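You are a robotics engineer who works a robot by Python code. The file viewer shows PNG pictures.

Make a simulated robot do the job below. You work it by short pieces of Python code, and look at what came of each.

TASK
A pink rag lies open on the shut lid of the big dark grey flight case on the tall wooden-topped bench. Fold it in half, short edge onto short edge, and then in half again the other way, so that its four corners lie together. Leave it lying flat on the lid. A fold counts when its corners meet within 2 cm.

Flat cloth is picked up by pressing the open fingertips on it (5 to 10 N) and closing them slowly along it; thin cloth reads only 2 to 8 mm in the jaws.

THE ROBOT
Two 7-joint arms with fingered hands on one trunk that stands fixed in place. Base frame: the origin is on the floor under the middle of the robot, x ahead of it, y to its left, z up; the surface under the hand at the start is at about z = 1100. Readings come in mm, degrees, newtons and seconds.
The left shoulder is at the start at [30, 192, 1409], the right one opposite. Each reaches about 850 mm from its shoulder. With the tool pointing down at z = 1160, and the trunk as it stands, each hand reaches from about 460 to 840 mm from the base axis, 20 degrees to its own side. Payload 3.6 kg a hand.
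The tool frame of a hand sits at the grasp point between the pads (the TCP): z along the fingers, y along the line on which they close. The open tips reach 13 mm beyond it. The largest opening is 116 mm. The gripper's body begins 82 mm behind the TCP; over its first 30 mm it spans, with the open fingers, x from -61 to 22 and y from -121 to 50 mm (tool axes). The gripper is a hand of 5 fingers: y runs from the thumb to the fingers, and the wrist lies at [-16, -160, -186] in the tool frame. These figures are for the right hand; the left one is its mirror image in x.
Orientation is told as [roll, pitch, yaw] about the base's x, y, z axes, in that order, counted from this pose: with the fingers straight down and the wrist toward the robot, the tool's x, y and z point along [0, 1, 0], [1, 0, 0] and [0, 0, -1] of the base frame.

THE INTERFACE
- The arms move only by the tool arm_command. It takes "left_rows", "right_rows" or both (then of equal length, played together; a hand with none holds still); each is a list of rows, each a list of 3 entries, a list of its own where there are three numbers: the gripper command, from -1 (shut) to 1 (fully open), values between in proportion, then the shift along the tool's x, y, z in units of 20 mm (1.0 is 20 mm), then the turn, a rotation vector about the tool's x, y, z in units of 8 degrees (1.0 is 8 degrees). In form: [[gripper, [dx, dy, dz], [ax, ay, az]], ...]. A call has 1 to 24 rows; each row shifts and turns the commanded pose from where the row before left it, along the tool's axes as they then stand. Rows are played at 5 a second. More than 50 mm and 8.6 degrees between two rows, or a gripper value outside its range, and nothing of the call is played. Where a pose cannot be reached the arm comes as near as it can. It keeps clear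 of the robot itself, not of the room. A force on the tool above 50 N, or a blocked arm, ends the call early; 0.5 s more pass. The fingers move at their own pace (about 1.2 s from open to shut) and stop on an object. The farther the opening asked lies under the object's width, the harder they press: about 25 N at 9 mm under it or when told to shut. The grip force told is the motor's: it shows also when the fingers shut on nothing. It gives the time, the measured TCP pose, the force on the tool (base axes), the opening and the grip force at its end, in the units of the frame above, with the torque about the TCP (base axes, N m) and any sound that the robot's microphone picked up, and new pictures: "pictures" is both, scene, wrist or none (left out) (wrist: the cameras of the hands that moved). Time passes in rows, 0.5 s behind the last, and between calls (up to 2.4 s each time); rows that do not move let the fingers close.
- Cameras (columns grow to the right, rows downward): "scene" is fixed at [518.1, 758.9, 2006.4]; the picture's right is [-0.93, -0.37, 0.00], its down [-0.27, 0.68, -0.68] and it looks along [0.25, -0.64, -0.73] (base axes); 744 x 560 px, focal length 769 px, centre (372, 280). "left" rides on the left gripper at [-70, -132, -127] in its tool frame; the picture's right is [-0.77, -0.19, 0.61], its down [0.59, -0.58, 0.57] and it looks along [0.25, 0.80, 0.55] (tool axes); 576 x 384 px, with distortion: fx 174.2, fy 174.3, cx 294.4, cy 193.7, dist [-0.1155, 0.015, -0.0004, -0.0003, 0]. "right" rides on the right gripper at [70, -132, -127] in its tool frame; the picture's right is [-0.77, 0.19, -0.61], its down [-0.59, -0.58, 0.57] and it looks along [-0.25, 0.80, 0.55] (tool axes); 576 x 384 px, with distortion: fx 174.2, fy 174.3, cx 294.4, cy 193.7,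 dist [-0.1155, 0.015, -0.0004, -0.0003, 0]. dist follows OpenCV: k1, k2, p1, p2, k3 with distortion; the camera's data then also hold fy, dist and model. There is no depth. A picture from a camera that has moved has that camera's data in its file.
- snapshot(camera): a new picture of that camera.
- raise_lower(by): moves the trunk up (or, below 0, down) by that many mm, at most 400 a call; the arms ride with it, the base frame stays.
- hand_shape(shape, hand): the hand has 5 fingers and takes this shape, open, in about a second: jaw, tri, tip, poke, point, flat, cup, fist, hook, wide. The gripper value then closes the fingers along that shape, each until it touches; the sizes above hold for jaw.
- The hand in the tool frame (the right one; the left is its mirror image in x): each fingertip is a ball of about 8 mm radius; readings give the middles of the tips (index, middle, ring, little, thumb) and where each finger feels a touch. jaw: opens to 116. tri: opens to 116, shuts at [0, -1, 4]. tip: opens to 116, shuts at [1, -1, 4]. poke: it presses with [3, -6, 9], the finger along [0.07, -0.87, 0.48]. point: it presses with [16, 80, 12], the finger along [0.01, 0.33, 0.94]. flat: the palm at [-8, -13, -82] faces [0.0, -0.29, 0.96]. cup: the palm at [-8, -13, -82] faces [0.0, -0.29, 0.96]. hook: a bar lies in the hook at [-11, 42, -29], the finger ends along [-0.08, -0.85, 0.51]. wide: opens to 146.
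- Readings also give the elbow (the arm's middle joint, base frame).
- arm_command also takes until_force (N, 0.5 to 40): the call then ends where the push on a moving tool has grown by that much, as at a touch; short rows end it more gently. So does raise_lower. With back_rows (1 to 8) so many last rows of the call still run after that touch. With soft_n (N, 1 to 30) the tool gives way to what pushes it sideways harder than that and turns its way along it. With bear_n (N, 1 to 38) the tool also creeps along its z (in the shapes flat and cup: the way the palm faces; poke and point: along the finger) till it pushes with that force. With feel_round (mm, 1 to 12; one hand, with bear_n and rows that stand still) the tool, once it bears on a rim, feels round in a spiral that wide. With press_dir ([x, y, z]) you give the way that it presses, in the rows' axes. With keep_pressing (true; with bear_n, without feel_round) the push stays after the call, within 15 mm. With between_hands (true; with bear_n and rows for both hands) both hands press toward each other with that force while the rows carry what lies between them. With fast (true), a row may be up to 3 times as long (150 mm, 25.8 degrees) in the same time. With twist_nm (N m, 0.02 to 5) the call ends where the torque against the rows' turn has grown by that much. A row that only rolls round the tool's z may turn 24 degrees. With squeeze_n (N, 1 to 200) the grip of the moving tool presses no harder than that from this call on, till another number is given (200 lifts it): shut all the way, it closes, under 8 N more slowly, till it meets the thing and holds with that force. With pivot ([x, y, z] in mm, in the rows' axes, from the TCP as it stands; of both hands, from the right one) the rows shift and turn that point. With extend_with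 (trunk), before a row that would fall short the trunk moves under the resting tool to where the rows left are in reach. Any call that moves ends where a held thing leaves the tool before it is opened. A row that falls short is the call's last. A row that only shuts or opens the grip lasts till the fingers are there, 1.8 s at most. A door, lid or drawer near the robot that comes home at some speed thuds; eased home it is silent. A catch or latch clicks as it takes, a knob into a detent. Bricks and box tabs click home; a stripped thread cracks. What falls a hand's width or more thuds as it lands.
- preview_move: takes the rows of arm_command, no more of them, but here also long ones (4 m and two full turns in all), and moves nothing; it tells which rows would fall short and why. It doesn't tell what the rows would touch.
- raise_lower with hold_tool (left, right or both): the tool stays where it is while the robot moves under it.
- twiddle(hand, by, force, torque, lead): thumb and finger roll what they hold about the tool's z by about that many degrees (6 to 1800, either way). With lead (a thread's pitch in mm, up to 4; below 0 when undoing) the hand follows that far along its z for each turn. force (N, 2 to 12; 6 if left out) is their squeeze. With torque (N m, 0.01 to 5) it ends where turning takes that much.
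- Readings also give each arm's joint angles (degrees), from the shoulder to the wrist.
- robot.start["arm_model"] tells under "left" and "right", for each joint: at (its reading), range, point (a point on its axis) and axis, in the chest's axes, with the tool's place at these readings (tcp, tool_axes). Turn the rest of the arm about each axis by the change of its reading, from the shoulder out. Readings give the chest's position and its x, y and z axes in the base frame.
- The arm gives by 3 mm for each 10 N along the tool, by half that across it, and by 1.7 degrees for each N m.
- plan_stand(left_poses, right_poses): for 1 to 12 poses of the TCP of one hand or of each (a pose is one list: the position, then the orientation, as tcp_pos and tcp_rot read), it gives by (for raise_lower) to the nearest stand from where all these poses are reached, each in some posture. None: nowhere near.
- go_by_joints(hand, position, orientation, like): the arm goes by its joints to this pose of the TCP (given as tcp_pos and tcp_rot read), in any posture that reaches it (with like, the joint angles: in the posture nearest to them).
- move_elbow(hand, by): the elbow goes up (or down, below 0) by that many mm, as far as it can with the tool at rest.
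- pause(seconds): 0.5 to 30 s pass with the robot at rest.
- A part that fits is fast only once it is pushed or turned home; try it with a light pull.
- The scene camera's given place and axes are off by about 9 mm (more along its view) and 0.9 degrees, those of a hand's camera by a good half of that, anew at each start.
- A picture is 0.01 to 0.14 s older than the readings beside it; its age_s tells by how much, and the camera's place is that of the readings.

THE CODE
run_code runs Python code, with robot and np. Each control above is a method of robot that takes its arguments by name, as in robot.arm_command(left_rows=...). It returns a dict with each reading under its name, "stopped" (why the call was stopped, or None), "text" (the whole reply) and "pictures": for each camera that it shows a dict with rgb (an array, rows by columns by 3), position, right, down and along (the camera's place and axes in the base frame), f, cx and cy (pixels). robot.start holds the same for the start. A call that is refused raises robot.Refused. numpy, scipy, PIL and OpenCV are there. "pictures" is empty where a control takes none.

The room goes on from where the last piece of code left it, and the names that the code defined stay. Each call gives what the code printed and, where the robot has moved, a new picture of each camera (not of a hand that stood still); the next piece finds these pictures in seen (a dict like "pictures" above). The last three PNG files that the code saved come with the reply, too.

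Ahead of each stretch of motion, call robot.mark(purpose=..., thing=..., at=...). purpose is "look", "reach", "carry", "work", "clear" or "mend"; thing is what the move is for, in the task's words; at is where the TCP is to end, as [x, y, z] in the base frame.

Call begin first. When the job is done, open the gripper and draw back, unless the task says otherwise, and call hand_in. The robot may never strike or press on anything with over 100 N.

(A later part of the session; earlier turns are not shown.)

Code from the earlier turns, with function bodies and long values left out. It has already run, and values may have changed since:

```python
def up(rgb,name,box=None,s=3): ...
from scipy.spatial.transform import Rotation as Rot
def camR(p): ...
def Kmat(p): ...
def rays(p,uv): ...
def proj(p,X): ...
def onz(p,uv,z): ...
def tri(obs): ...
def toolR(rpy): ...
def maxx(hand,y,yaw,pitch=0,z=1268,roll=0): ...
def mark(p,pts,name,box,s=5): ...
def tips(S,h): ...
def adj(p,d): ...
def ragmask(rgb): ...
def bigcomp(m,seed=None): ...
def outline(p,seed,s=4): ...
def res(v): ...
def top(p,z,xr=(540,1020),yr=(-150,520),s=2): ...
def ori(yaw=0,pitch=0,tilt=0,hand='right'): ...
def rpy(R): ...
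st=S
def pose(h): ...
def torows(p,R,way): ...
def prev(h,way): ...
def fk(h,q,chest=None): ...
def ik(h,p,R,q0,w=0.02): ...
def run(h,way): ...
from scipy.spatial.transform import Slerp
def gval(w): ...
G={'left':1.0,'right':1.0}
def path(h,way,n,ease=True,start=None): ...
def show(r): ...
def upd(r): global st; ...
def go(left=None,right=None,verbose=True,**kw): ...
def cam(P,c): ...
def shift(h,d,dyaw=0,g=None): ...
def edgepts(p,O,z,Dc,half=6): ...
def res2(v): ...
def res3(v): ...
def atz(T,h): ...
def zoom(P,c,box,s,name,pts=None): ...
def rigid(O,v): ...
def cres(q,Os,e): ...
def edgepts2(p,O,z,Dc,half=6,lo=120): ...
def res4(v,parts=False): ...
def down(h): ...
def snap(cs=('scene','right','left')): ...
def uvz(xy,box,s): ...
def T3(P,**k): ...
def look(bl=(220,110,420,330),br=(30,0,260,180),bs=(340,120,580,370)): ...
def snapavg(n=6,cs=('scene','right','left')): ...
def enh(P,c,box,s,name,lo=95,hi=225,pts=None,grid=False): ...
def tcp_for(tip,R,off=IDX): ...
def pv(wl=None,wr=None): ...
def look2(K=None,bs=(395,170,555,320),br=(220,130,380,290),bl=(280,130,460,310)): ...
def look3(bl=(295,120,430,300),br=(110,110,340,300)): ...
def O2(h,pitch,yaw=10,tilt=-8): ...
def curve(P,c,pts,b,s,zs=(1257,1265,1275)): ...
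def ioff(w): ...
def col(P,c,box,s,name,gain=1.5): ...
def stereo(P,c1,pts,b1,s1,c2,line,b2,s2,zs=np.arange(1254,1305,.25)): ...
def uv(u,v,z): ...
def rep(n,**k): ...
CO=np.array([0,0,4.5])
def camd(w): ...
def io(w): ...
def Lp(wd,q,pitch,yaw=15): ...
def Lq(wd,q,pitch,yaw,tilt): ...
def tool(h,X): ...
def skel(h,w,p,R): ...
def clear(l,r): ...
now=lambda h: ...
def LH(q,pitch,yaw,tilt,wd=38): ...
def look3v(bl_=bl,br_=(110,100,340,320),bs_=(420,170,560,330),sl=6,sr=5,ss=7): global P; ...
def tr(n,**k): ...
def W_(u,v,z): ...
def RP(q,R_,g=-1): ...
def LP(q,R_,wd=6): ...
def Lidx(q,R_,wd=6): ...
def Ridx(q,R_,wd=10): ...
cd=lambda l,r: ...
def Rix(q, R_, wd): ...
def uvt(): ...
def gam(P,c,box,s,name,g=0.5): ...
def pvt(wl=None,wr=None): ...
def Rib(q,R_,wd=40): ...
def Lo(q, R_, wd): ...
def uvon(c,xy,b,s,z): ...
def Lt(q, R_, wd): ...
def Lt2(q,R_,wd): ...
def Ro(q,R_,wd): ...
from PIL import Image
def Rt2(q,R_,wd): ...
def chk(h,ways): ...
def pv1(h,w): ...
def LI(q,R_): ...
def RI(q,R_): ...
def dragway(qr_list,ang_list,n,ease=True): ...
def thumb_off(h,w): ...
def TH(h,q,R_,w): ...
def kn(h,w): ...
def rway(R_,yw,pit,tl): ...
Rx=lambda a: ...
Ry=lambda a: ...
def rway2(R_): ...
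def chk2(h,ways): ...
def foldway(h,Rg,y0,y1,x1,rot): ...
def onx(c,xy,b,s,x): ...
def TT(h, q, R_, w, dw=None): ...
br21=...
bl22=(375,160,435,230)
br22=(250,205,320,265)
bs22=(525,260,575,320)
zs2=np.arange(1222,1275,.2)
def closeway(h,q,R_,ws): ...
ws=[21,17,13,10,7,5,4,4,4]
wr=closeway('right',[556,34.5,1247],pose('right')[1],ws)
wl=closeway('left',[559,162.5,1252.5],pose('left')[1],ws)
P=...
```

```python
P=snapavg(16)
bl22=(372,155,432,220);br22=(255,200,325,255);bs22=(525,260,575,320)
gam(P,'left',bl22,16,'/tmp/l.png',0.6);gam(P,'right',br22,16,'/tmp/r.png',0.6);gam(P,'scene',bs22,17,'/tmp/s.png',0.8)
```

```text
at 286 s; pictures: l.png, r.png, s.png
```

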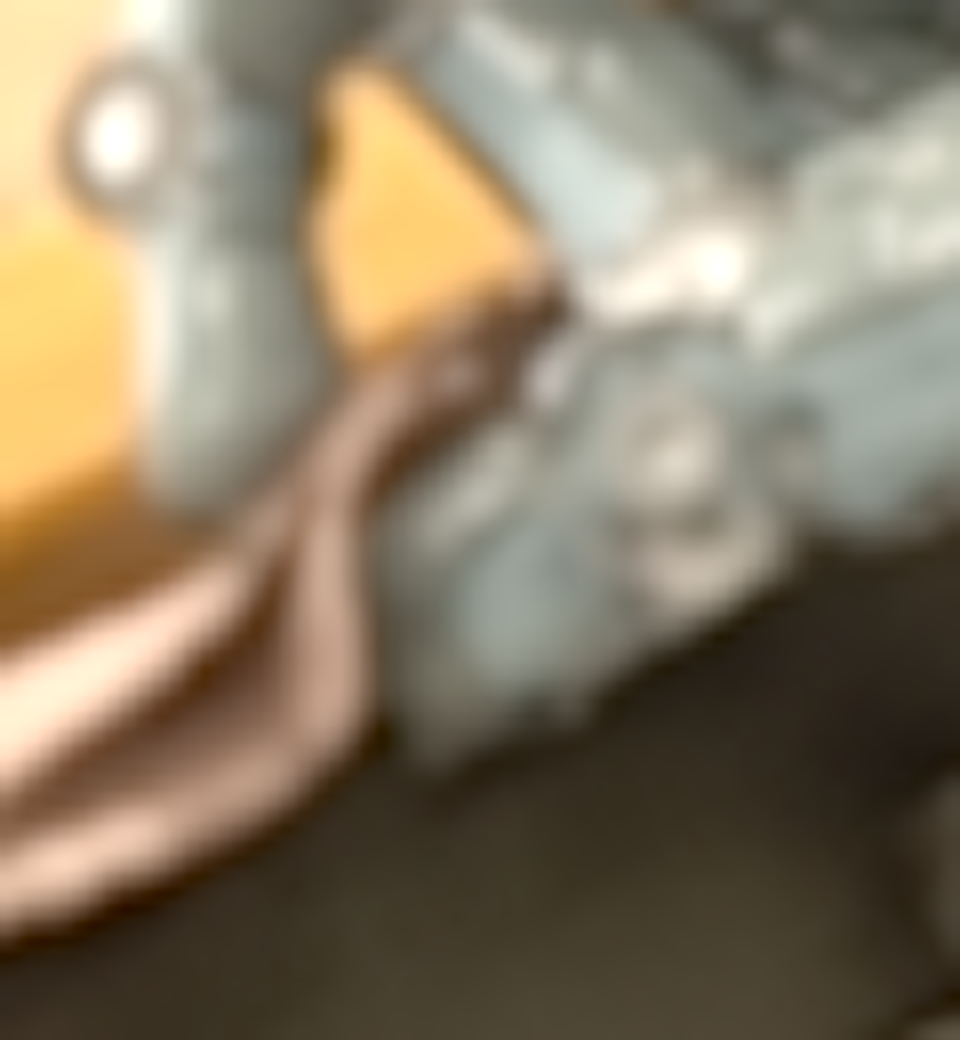

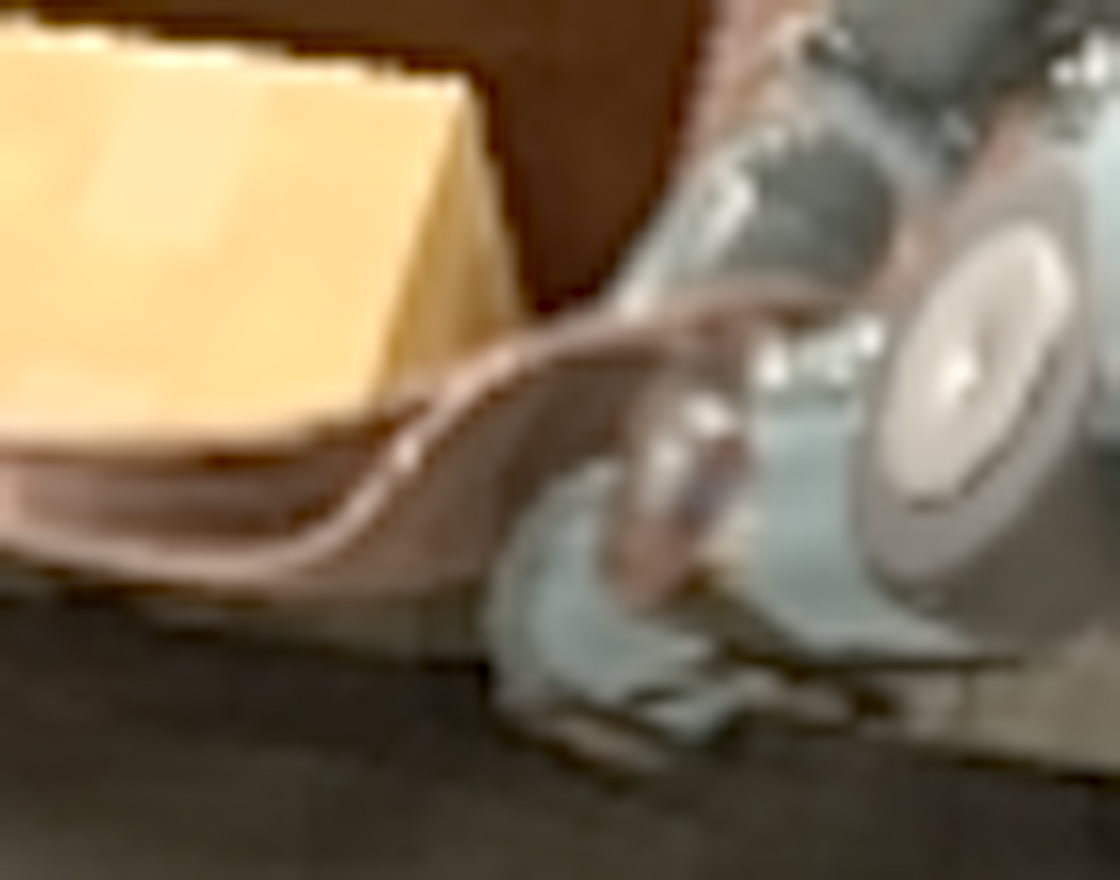

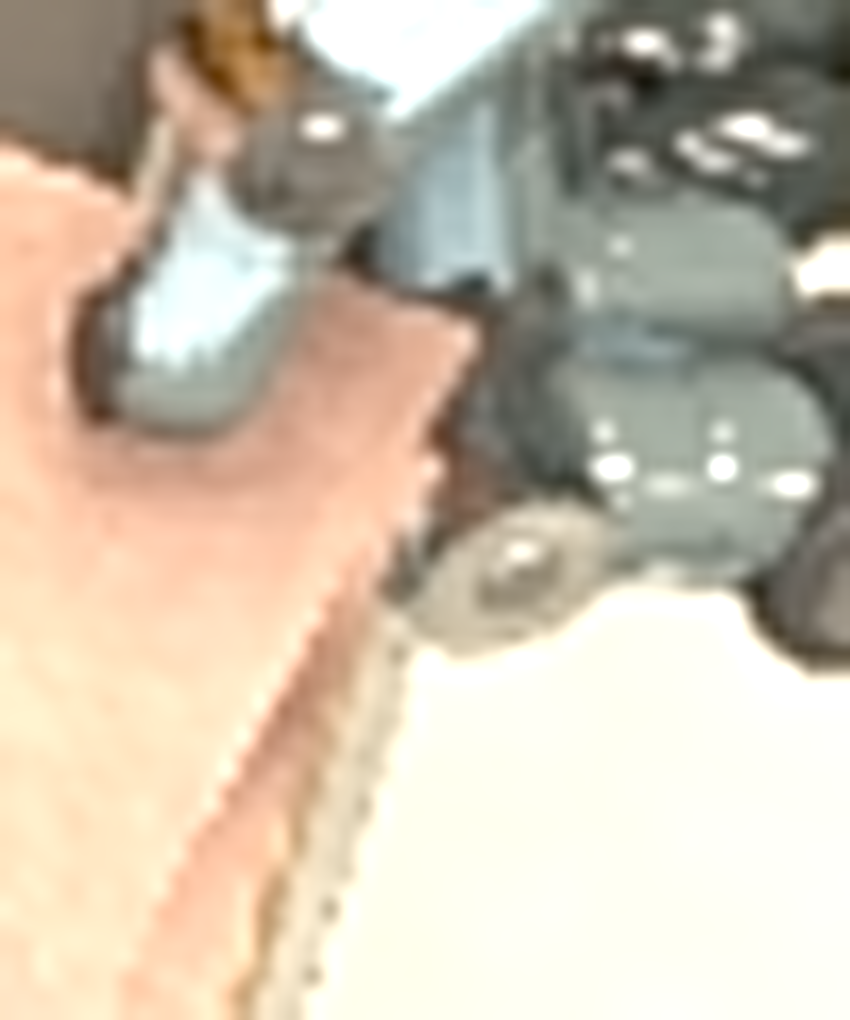

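```python
I_=tr('inner corner',scene=((483,325),bs22,17),left=((560,275),bl22,16),right=((850,295),br22,16))
O_=tr('outer corner',scene=((445,460),bs22,17),left=((478,372),bl22,16),right=((670,335),br22,16))
print(np.linalg.norm(I_-O_),tips(st,'right')[[0,4]].mean(0))
E=stereo(P,'right',[(100,555),(230,575),(330,535),(400,455),(480,380),(560,342)],br22,16,'left',[(0,900),(150,850),(300,770),(345,690),(325,560),(335,460),(380,400),(478,372)],bl22,16,zs=zs2)
```

```text
inner corner [ 541.8   23.2 1262.3] 1.1 u,v 510.6 182.5
outer corner [ 541.3   33.5 1257.7] 0.9 u,v 507.0 192.2
11.352333122800632 [ 559.3   35.6 1257.2]
(100, 555) [ 546.8   67.  1239.2] 0.1
(230, 575) [ 546.6   58.5 1239.4] 0.06
(330, 535) [ 545.5   52.7 1242.6] 0.12
(400, 455) [ 545.    49.8 1248.4] 0.06
(480, 380) [ 544.6   46.2 1254.2] 0.09
(560, 342) [ 544.8   41.9 1257.8] 0.03
at 286 s; pictures: none, as the robot has not moved
```

```python
robot.mark(purpose='work',thing='pink rag: draw the near edge taut between the hands',at=[558,19,1263])
p,R=pose('left')
r=go(left=[(G['left'],p+[0,0,1],R),(G['left'],p+[0,0,2],R)],verbose=False,squeeze_n=10)
p,R=pose('right');R2=ori(12,74,-32)
c0=p+R@CO
wr=[RP(c0+np.array([0,-s,z]),Slerp([0,1],Rot.from_matrix([R,R2]))(s/12).as_matrix(),G['right']) for s,z in ((3,2),(7,4),(12,5))]
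if pv(None,wr):
    r=go(right=wr,verbose=False,squeeze_n=2);print(tips(st,'left')[[0,4]],tips(st,'right')[[0,4]],st['right_joint angles'])
    P=snapavg(12);bl23=(290,150,440,250);br23=(180,180,330,260);bs23=(525,250,575,310)
    gam(P,'left',bl23,7.5,'/tmp/l.png',0.6);gam(P,'right',br23,7.5,'/tmp/r.png',0.6);gam(P,'scene',bs23,17,'/tmp/s.png',0.8)
```

```text
stopped None; time_s 286.7; left_tcp_pos [560.5, 163.6, 1265.1]; left_tcp_rot [-12.0, -61.7, -7.9]; left_wrist_force [0.0, -0.5, -0.9]; left_gripper_width 6.1; left_grasp_force 5.5; right_tcp_pos [558.0, 32.0, 1258.5]; right_tcp_rot [30.7, -74.2, 10.2]; right_wrist_force [-1.0, -0.9, 0.2]; right_gripper_width 8.0; right_grasp_force 4.1; 
['every row is in reach']
stopped stopped in row 3 (right hand): the held thing left the tool; the commanded pose is now the measured one; time_s 288.2; left_tcp_pos [560.5, 163.7, 1265.0]; left_tcp_rot [-12.0, -61.7, -7.7]; left_wrist_force [0.8, 1.4, -0.4]; left_gripper_width 10.8; left_grasp_force 8.6; right_tcp_pos [558.3, 20.6, 1262.6]; right_tcp_rot [30.5, -74.2, 13.2]; right_wrist_force [0.0, -0.8, -0.8]; right_gripper_width 7.6; right_grasp_force 1.8; 
[[ 566.   159.6 1269.6]
 [ 558.   160.5 1255.1]] [[ 562.8   24.5 1271.5]
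 [ 556.5   23.5 1248.4]] [18.5, 19.8, -28.6, 92.7, -161.1, -26.0, -161.6]
at 288 s; pictures: scene, right, left, l.png, r.png, s.png
```

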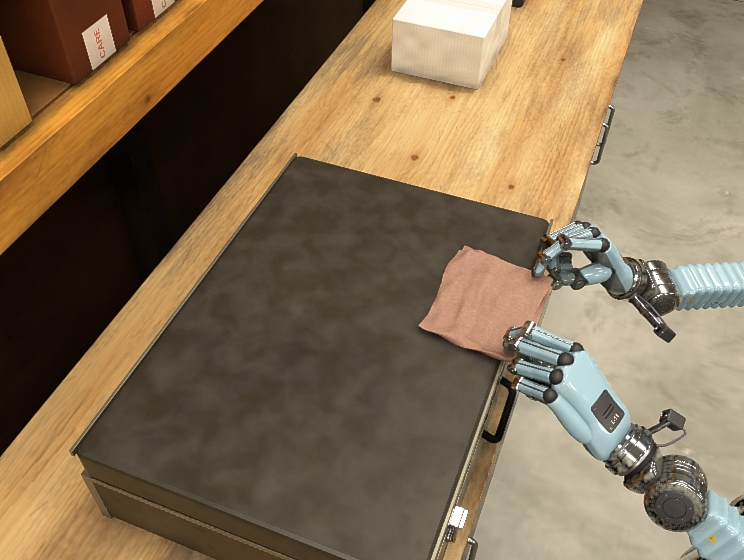

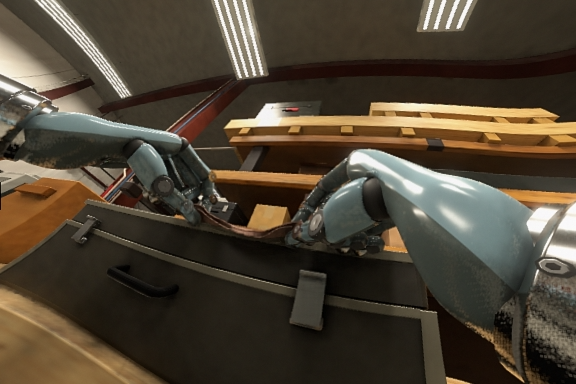

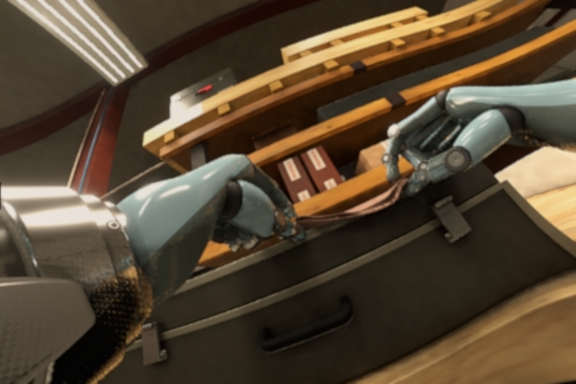

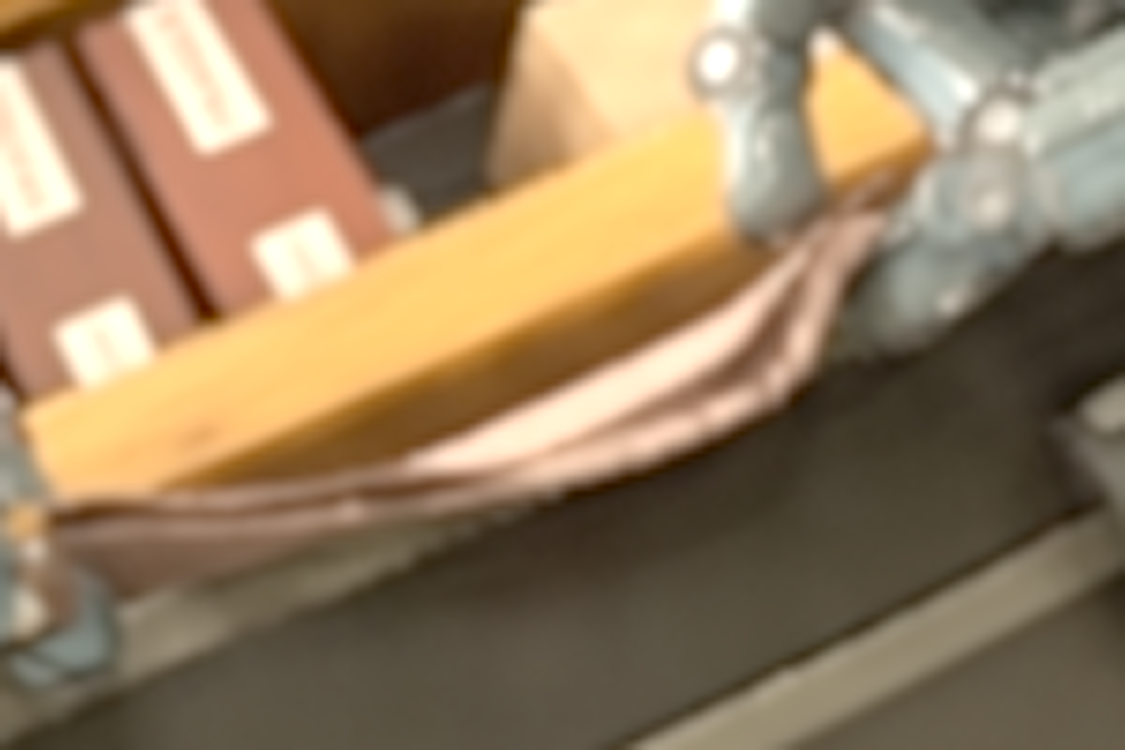

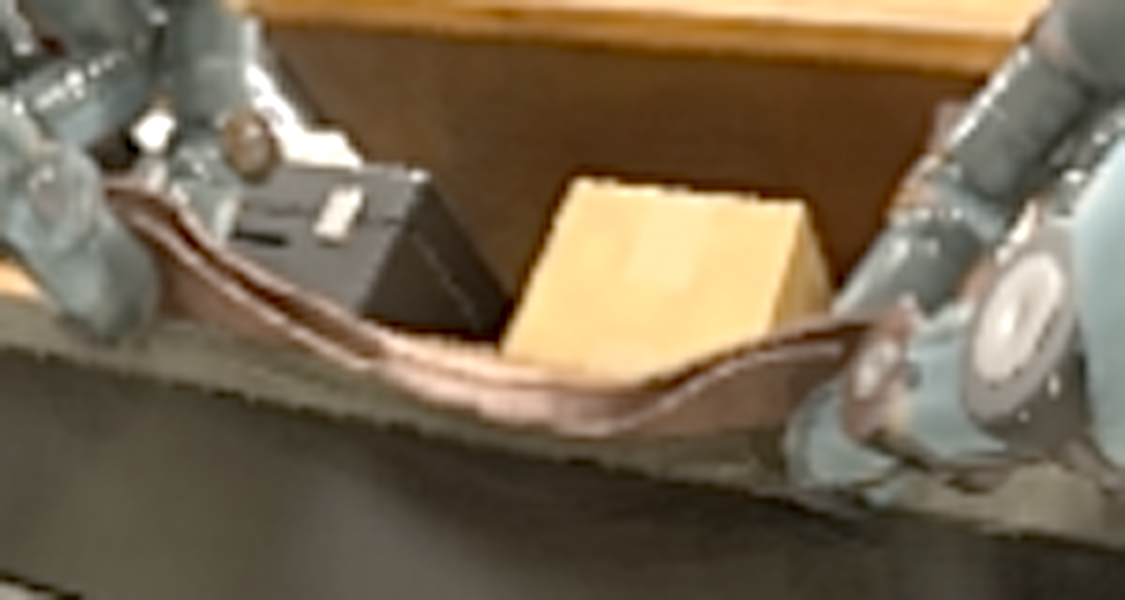

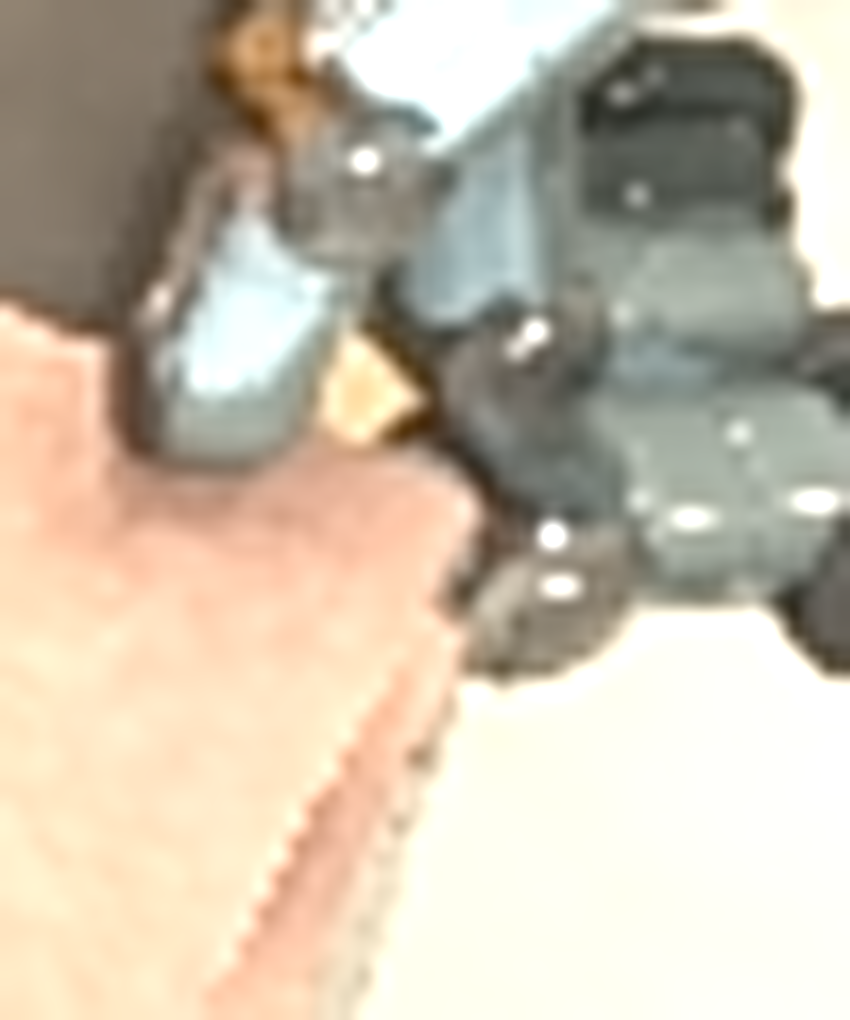

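```python
I_=tr('inner corner',scene=((482,495),bs23,17),left=((895,175),bl23,7.5),right=((905,308),br23,7.5))
O_=tr('outer corner',scene=((465,622),bs23,17),left=((882,218),bl23,7.5),right=((842,345),br23,7.5))
print(np.linalg.norm(I_-O_),st['right_fingertips'],st['left_fingertips'])
for z in (1257,1260): print([onz(cam(P,'scene'),uvz(xy,bs23,17),z)[0][:2].round(1).tolist() for xy in [(420,450),(330,435),(100,340),(0,305)]])
print(r['text'][:300])
```

```text
inner corner [ 542.3   19.3 1262. ] 1.8 u,v 512.1 179.0
outer corner [ 540.9   26.5 1255.6] 2.2 u,v 508.7 185.4
9.657617326758183 [[1.0, 10.0, 3.7], [-10.1, -20.0, -44.9], [-24.9, -27.1, -54.0], [-37.3, -29.0, -62.1], [1.4, -14.0, 4.1]] [[-2.6, 6.9, 3.7], [10.1, -20.5, -44.5], [26.2, -25.4, -62.2], [38.1, -27.5, -70.0], [-2.8, -9.7, 3.6]]
[[547.5, 12.5], [554.7, 13.6], [574.6, 10.1], [583.1, 9.3]]
[[547.4, 15.5], [554.5, 16.6], [574.3, 13.1], [582.9, 12.3]]
time_s: 288.2
left_tcp_pos: [560.5, 163.7, 1265.0]
left_tcp_rot: [-12.0, -61.7, -7.7]
left_wrist_force: [0.8, 1.4, -0.4]
left_moment: [0.01, 0.02, -0.02]
left_gripper_width: 10.8
left_grasp_force: 8.6
left_shape: tip
left_fingertips: [[-2.6, 6.9, 3.7], [10.1, -20.5, -44.5], [26.2, -25.4, -62.2], [38
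at 288 s; pictures: none, as the robot has not moved
```

```python
ip=tr('R thumb IP disc',left=((990,200),bl23,7.5),right=((875,365),br23,7.5),scene=((555,595),bs23,17))
p,R=pose('right');print(R.T@(ip-p),'centre',(ip-R[:,0]*10.5).round(1));print(R.round(2))
gam(P,'right',(265,205,325,255),18,'/tmp/r.png',0.6);gam(P,'left',(385,160,435,205),20,'/tmp/l.png',0.6)
```

```text
R thumb IP disc [ 534.    17.5 1250. ] 0.2 u,v 504.8 174.7
[ 12.4 -18.7 -16. ] centre [ 541.     9.8 1248.6]
[[-0.7  0.3  0.7]
 [ 0.7  0.1  0.7]
 [ 0.1  1.  -0.2]]
at 288 s; pictures: r.png, l.png
```

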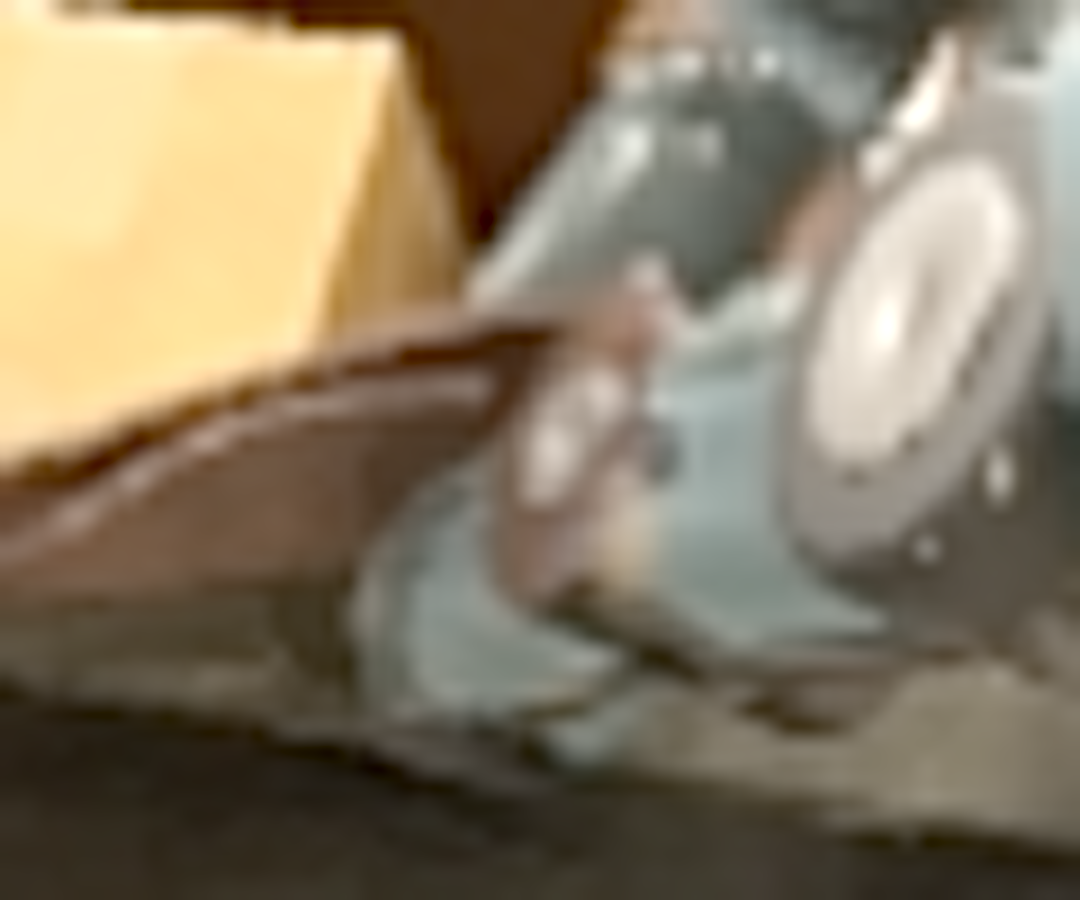

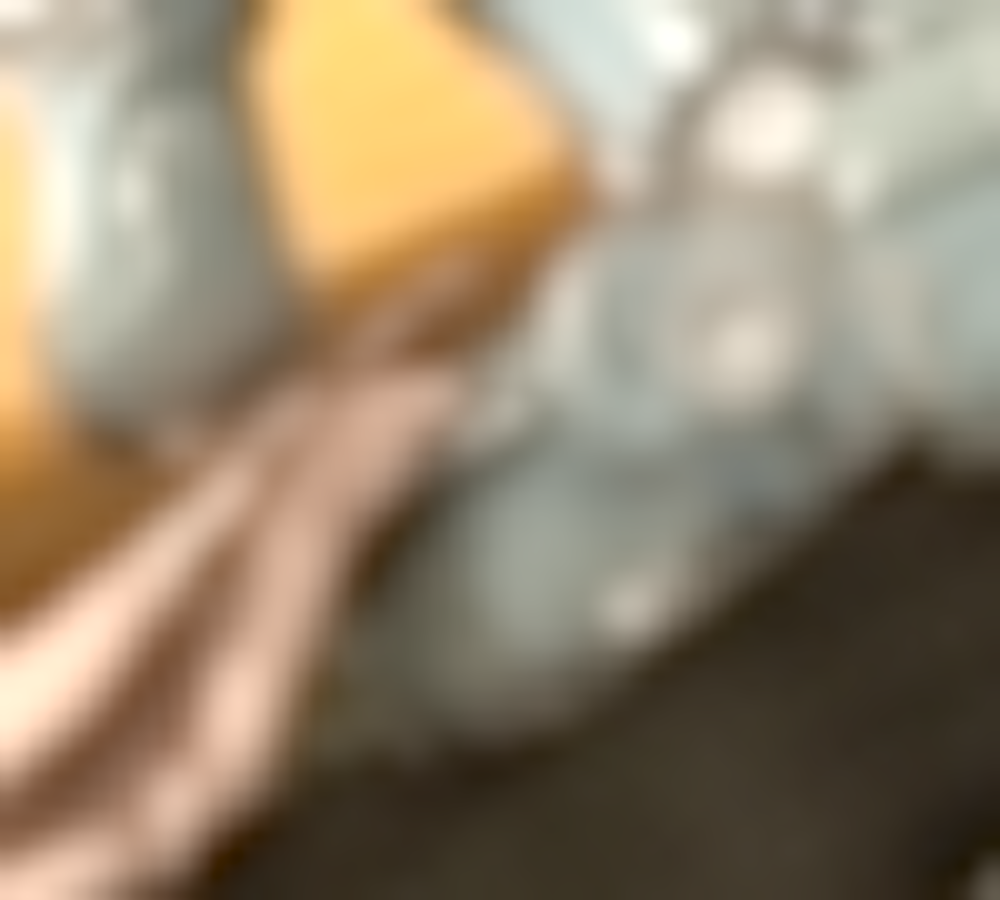

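```python
p,R=pose('right')
wr=[(gval(11),p+d,R) for d in np.array([[0,0.5,-2],[0.5,4,-4.5],[1,9,-4.5],[1.5,10.5,-3]])]
print([kn('right',w) for w in wr])
if pv(None,wr):
    robot.mark(purpose='mend',thing='pink rag: take a deeper pinch on the near corners',at=wr[-1][1].round().tolist())
    r=go(right=wr,verbose=False,squeeze_n=10);print(tips(st,'left')[[0,4]],tips(st,'right')[[0,4]],st['right_joint angles'])
    P=snapavg(12);bl24=(380,160,430,205);br24=(265,200,325,250);bs24=(525,257,575,317)
    gam(P,'left',bl24,20,'/tmp/l.png',0.6);gam(P,'right',br24,18,'/tmp/r.png',0.6);gam(P,'scene',bs24,17,'/tmp/s.png',0.8)
```

```text
[10, 9, 9, 8]
['every row is in reach']
stopped None; time_s 289.5; left_tcp_pos [560.4, 163.6, 1265.0]; left_tcp_rot [-12.0, -61.7, -7.7]; left_wrist_force [0.3, -0.5, -0.7]; left_gripper_width 10.5; left_grasp_force 10.1; right_tcp_pos [560.5, 33.1, 1259.3]; right_tcp_rot [30.5, -74.2, 13.2]; right_wrist_force [0.2, 1.1, 0.2]; right_gripper_width 11.0; right_grasp_force 0.0; 
[[ 566.4  160.7 1269. ]
 [ 557.9  160.4 1255.1]] [[ 567.1   38.8 1271.9]
 [ 558.    36.2 1244.5]] [20.0, 19.2, -30.6, 91.1, -157.4, -26.8, -165.6]
at 289 s; pictures: scene, right, l.png, r.png, s.png
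```

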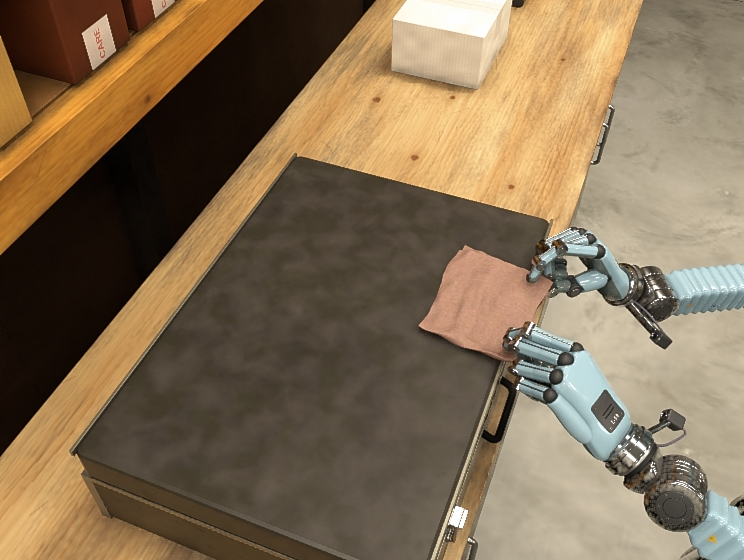

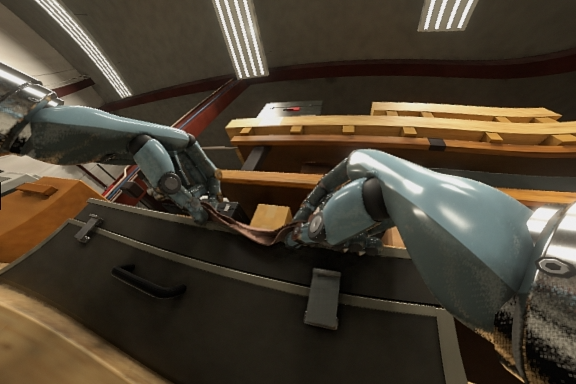

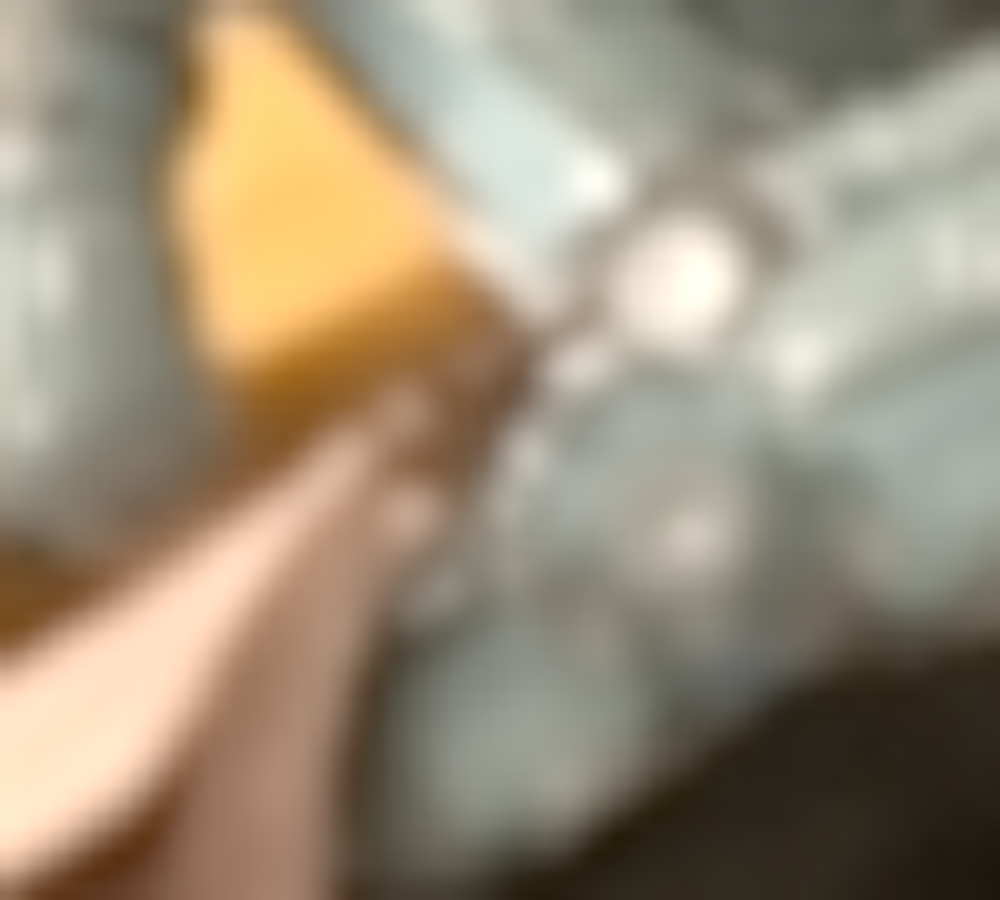

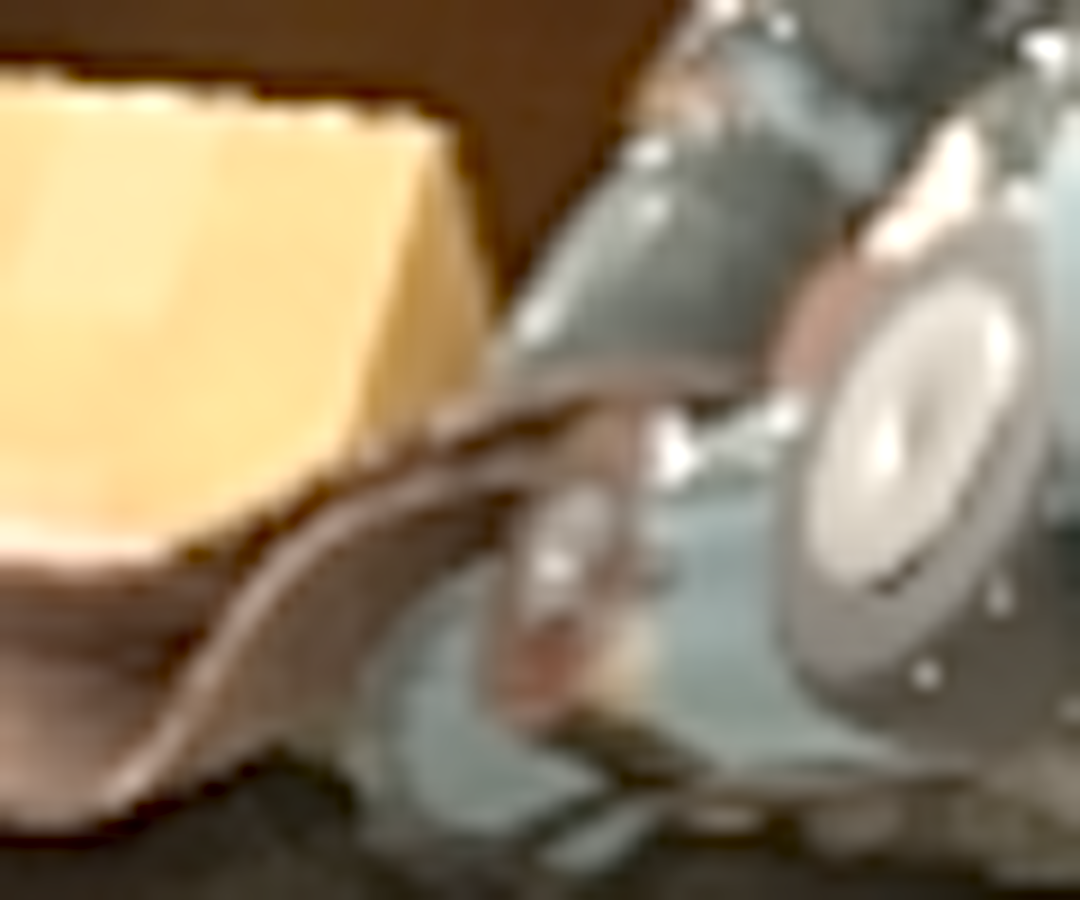

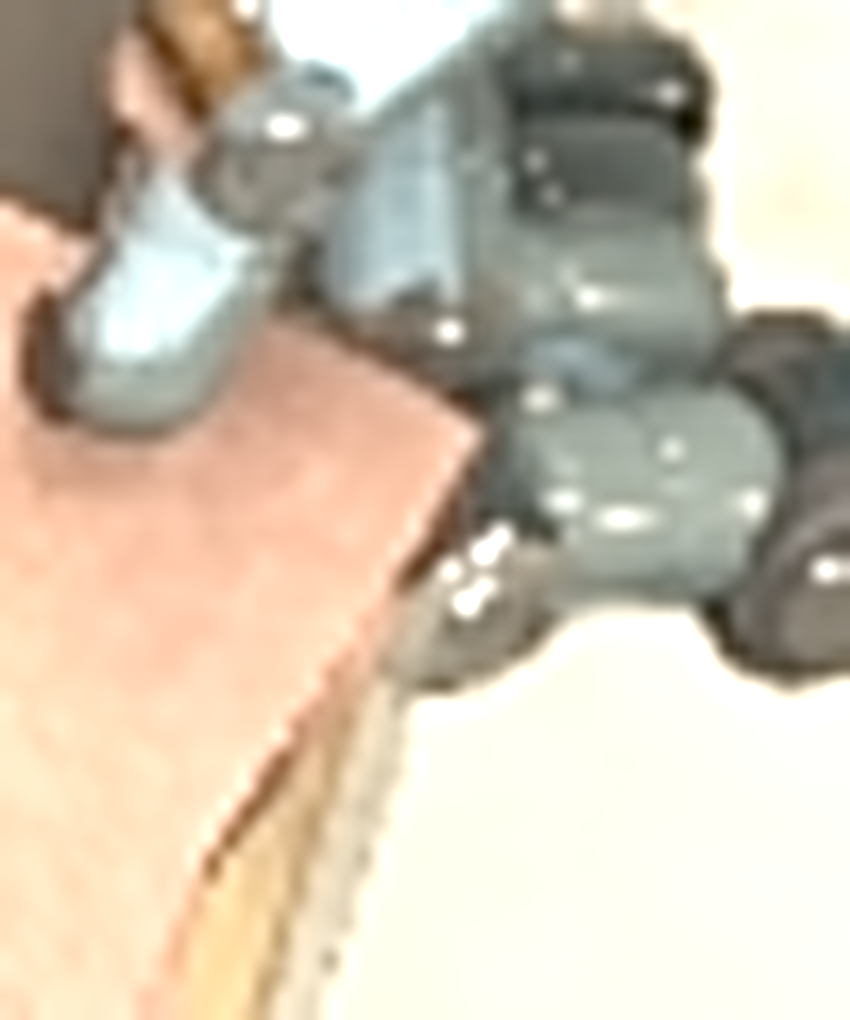

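```python
I_=tr('inner corner',scene=((487,430),bs24,17),left=((520,335),bl24,20),right=((770,378),br24,18))
O_=tr('outer corner',left=((432,508),bl24,20),right=((555,465),br24,18))
print(np.linalg.norm(I_-O_),proj(cam(P,'scene'),np.array([O_])))
for z in (1257,1260): print([onz(cam(P,'scene'),uvz(xy,bs24,17),z)[0][:2].round(1).tolist() for xy in [(360,355),(280,315),(80,245),(0,200)]])
```

```text
inner corner [ 541.9   24.  1259.3] 2.2 u,v 510.4 183.3
outer corner [ 547.4   33.9 1254.3] 0.2 u,v 512.8 194.4
12.332564486109577 [[545.4 287.9]]
[[551.5, 16.9], [558.5, 15.0], [575.5, 13.4], [582.8, 10.9]]
[[551.3, 19.9], [558.3, 18.0], [575.2, 16.4], [582.5, 13.9]]
at 289 s; pictures: none, as the robot has not moved
```

```python
wr=closeway('right',[558,35.5,1250],pose('right')[1],[9.5,8,6,4,4,4,4])
wr=[(gval(w_),w[1],w[2]) for w,w_ in zip(wr,[7.5,6,4,4,4,4,4])]
p=pose('right')[0];wr=[(w[0],p+(wr[-1][1]-p)*s,w[2]) for w,s in zip(wr,(.3,.6,.85,1,1,1,1))]
print([kn('right',w) for w in wr],wr[-1][1])
if pv(None,wr):
    r=go(right=wr,verbose=False,squeeze_n=10);print(tips(st,'left')[[0,4]],tips(st,'right')[[0,4]],st['right_fingertips'])
    P=snapavg(12)
    gam(P,'left',bl24,20,'/tmp/l.png',0.6);gam(P,'right',br24,18,'/tmp/r.png',0.6);gam(P,'scene',bs24,17,'/tmp/s.png',0.8)
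```

```text
[8, 8, 8, 9, 9, 9, 9] [ 559.5   33.4 1260.3]
['every row is in reach']
stopped None; time_s 292.2; left_tcp_pos [560.5, 163.7, 1265.0]; left_tcp_rot [-12.0, -61.7, -7.7]; left_wrist_force [-0.8, 0.4, -0.4]; left_gripper_width 10.5; left_grasp_force 10.4; right_tcp_pos [558.6, 32.0, 1261.1]; right_tcp_rot [30.5, -74.2, 13.2]; right_wrist_force [-0.6, -0.2, -0.1]; right_gripper_width 10.0; right_grasp_force 9.7; 
[[ 566.5  160.8 1269. ]
 [ 558.   160.5 1255.1]] [[ 561.9   36.3 1266. ]
 [ 558.3   34.6 1249.8]] [[1.6, 5.9, 4.1], [-8.1, -17.9, -51.0], [-24.9, -25.6, -62.9], [-38.2, -27.9, -71.2], [0.5, -10.8, 4.2]]
at 292 s; pictures: scene, l.png, r.png, s.png
```

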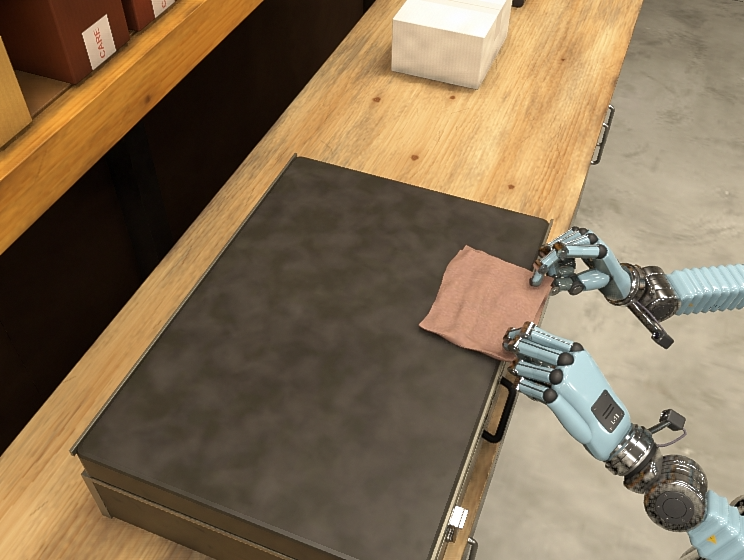

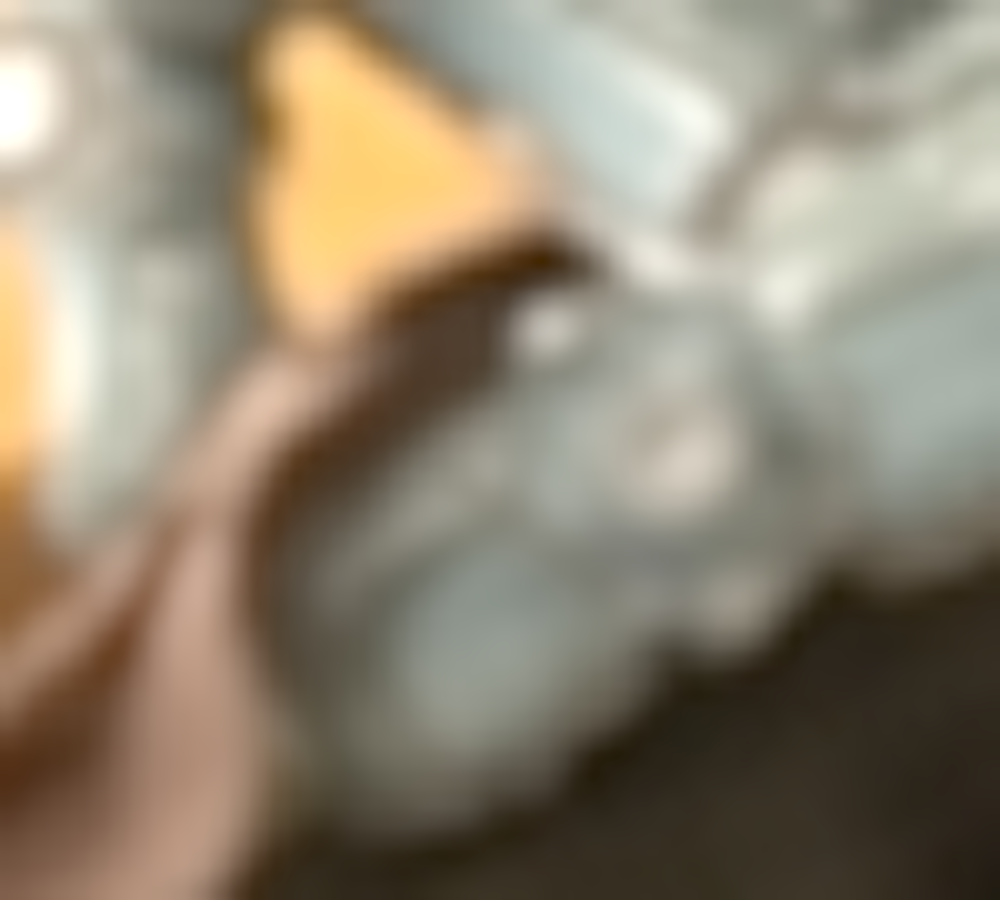

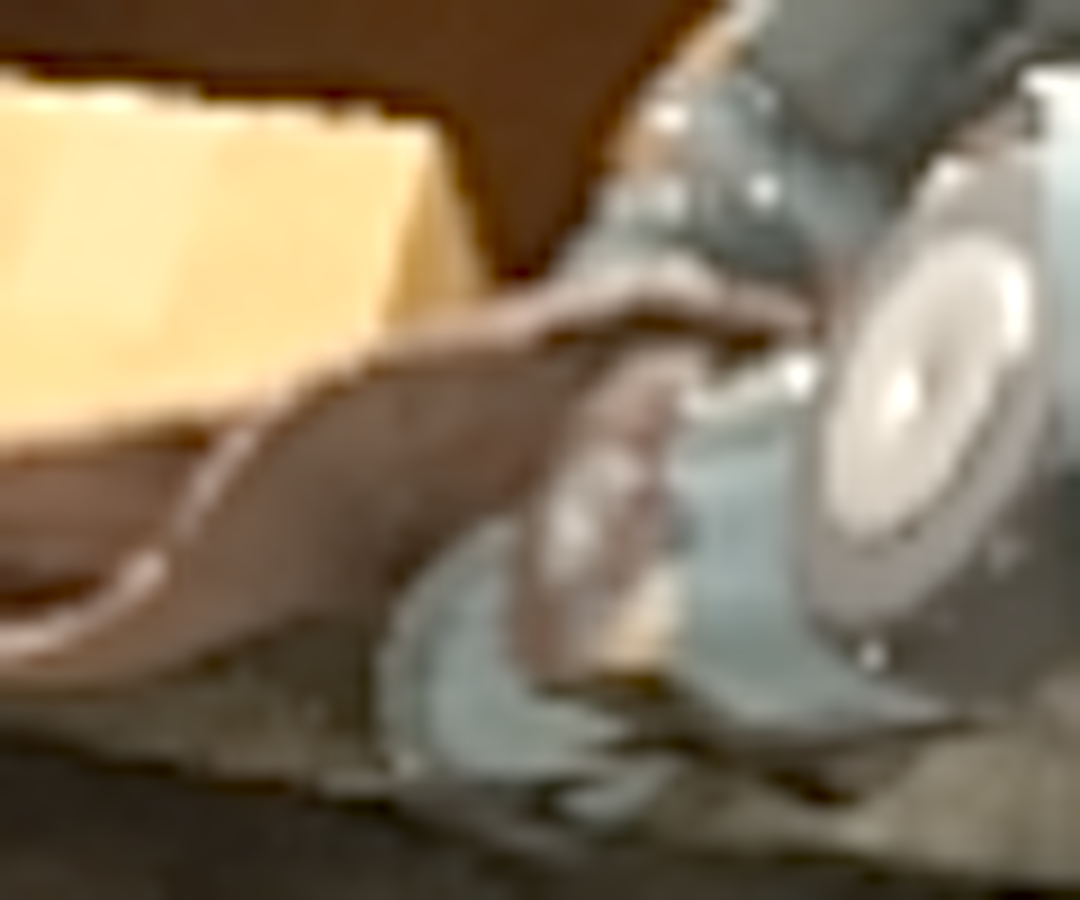

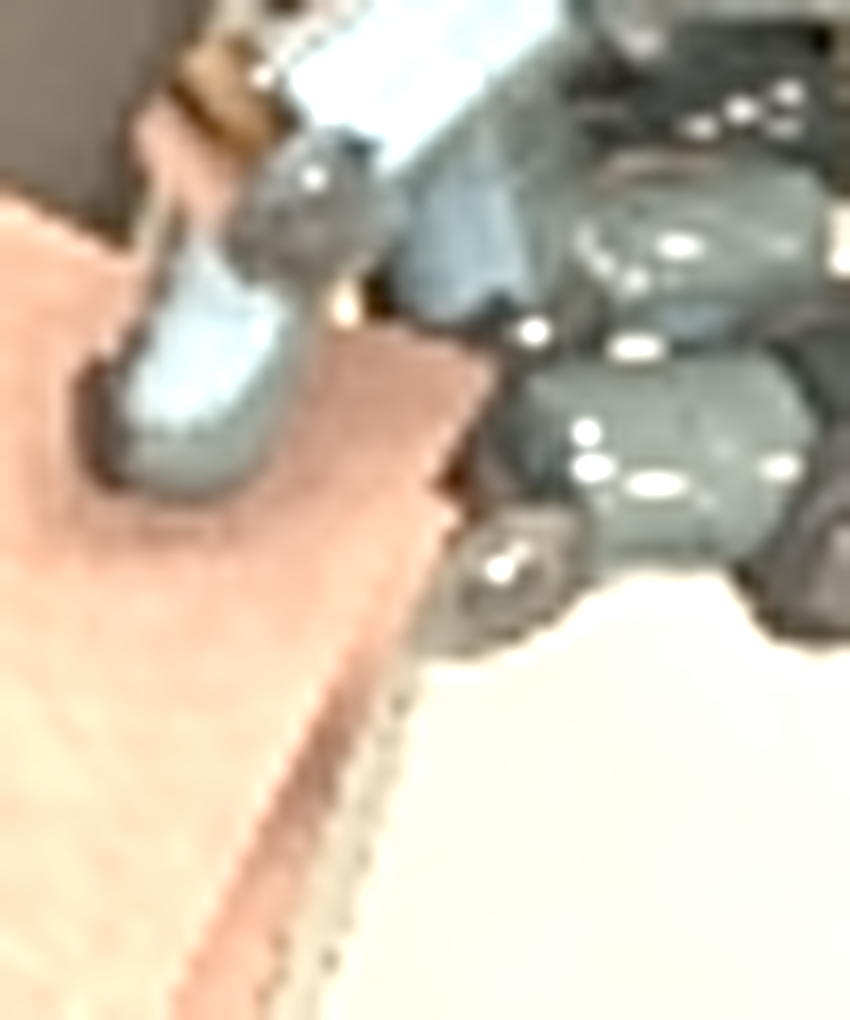

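```python
I_=tr('inner corner',scene=((500,362),bs24,17),left=((590,255),bl24,20),right=((815,322),br24,18))
O_=tr('outer corner',scene=((462,512),bs24,17),left=((375,362),bl24,20),right=((540,320),br24,18))
print(np.linalg.norm(I_-O_))
cR=tips(st,'right')[[0,4]].mean(0);cL=tips(st,'left')[[0,4]].mean(0);print(cR,cL)
bs25=(405,230,565,385);col(P,'scene',bs25,7,'/tmp/s.png',1.3);gam(P,'right',(175,175,255,245),13,'/tmp/r.png',0.6)
Image.fromarray(np.clip(top(cam(P,'scene'),1259,(520,720),(-30,200),4.5)*1.2,0,255).astype(np.uint8)).save('/tmp/l.png')
```

```text
inner corner [ 541.1   19.5 1262.8] 1.7 u,v 511.0 178.8
outer corner [ 540.5   34.6 1261.4] 1.3 u,v 505.9 193.1
15.180461883134944
[ 560.1   35.4 1257.9] [ 562.2  160.6 1262. ]
at 292 s; pictures: s.png, r.png, l.png
```

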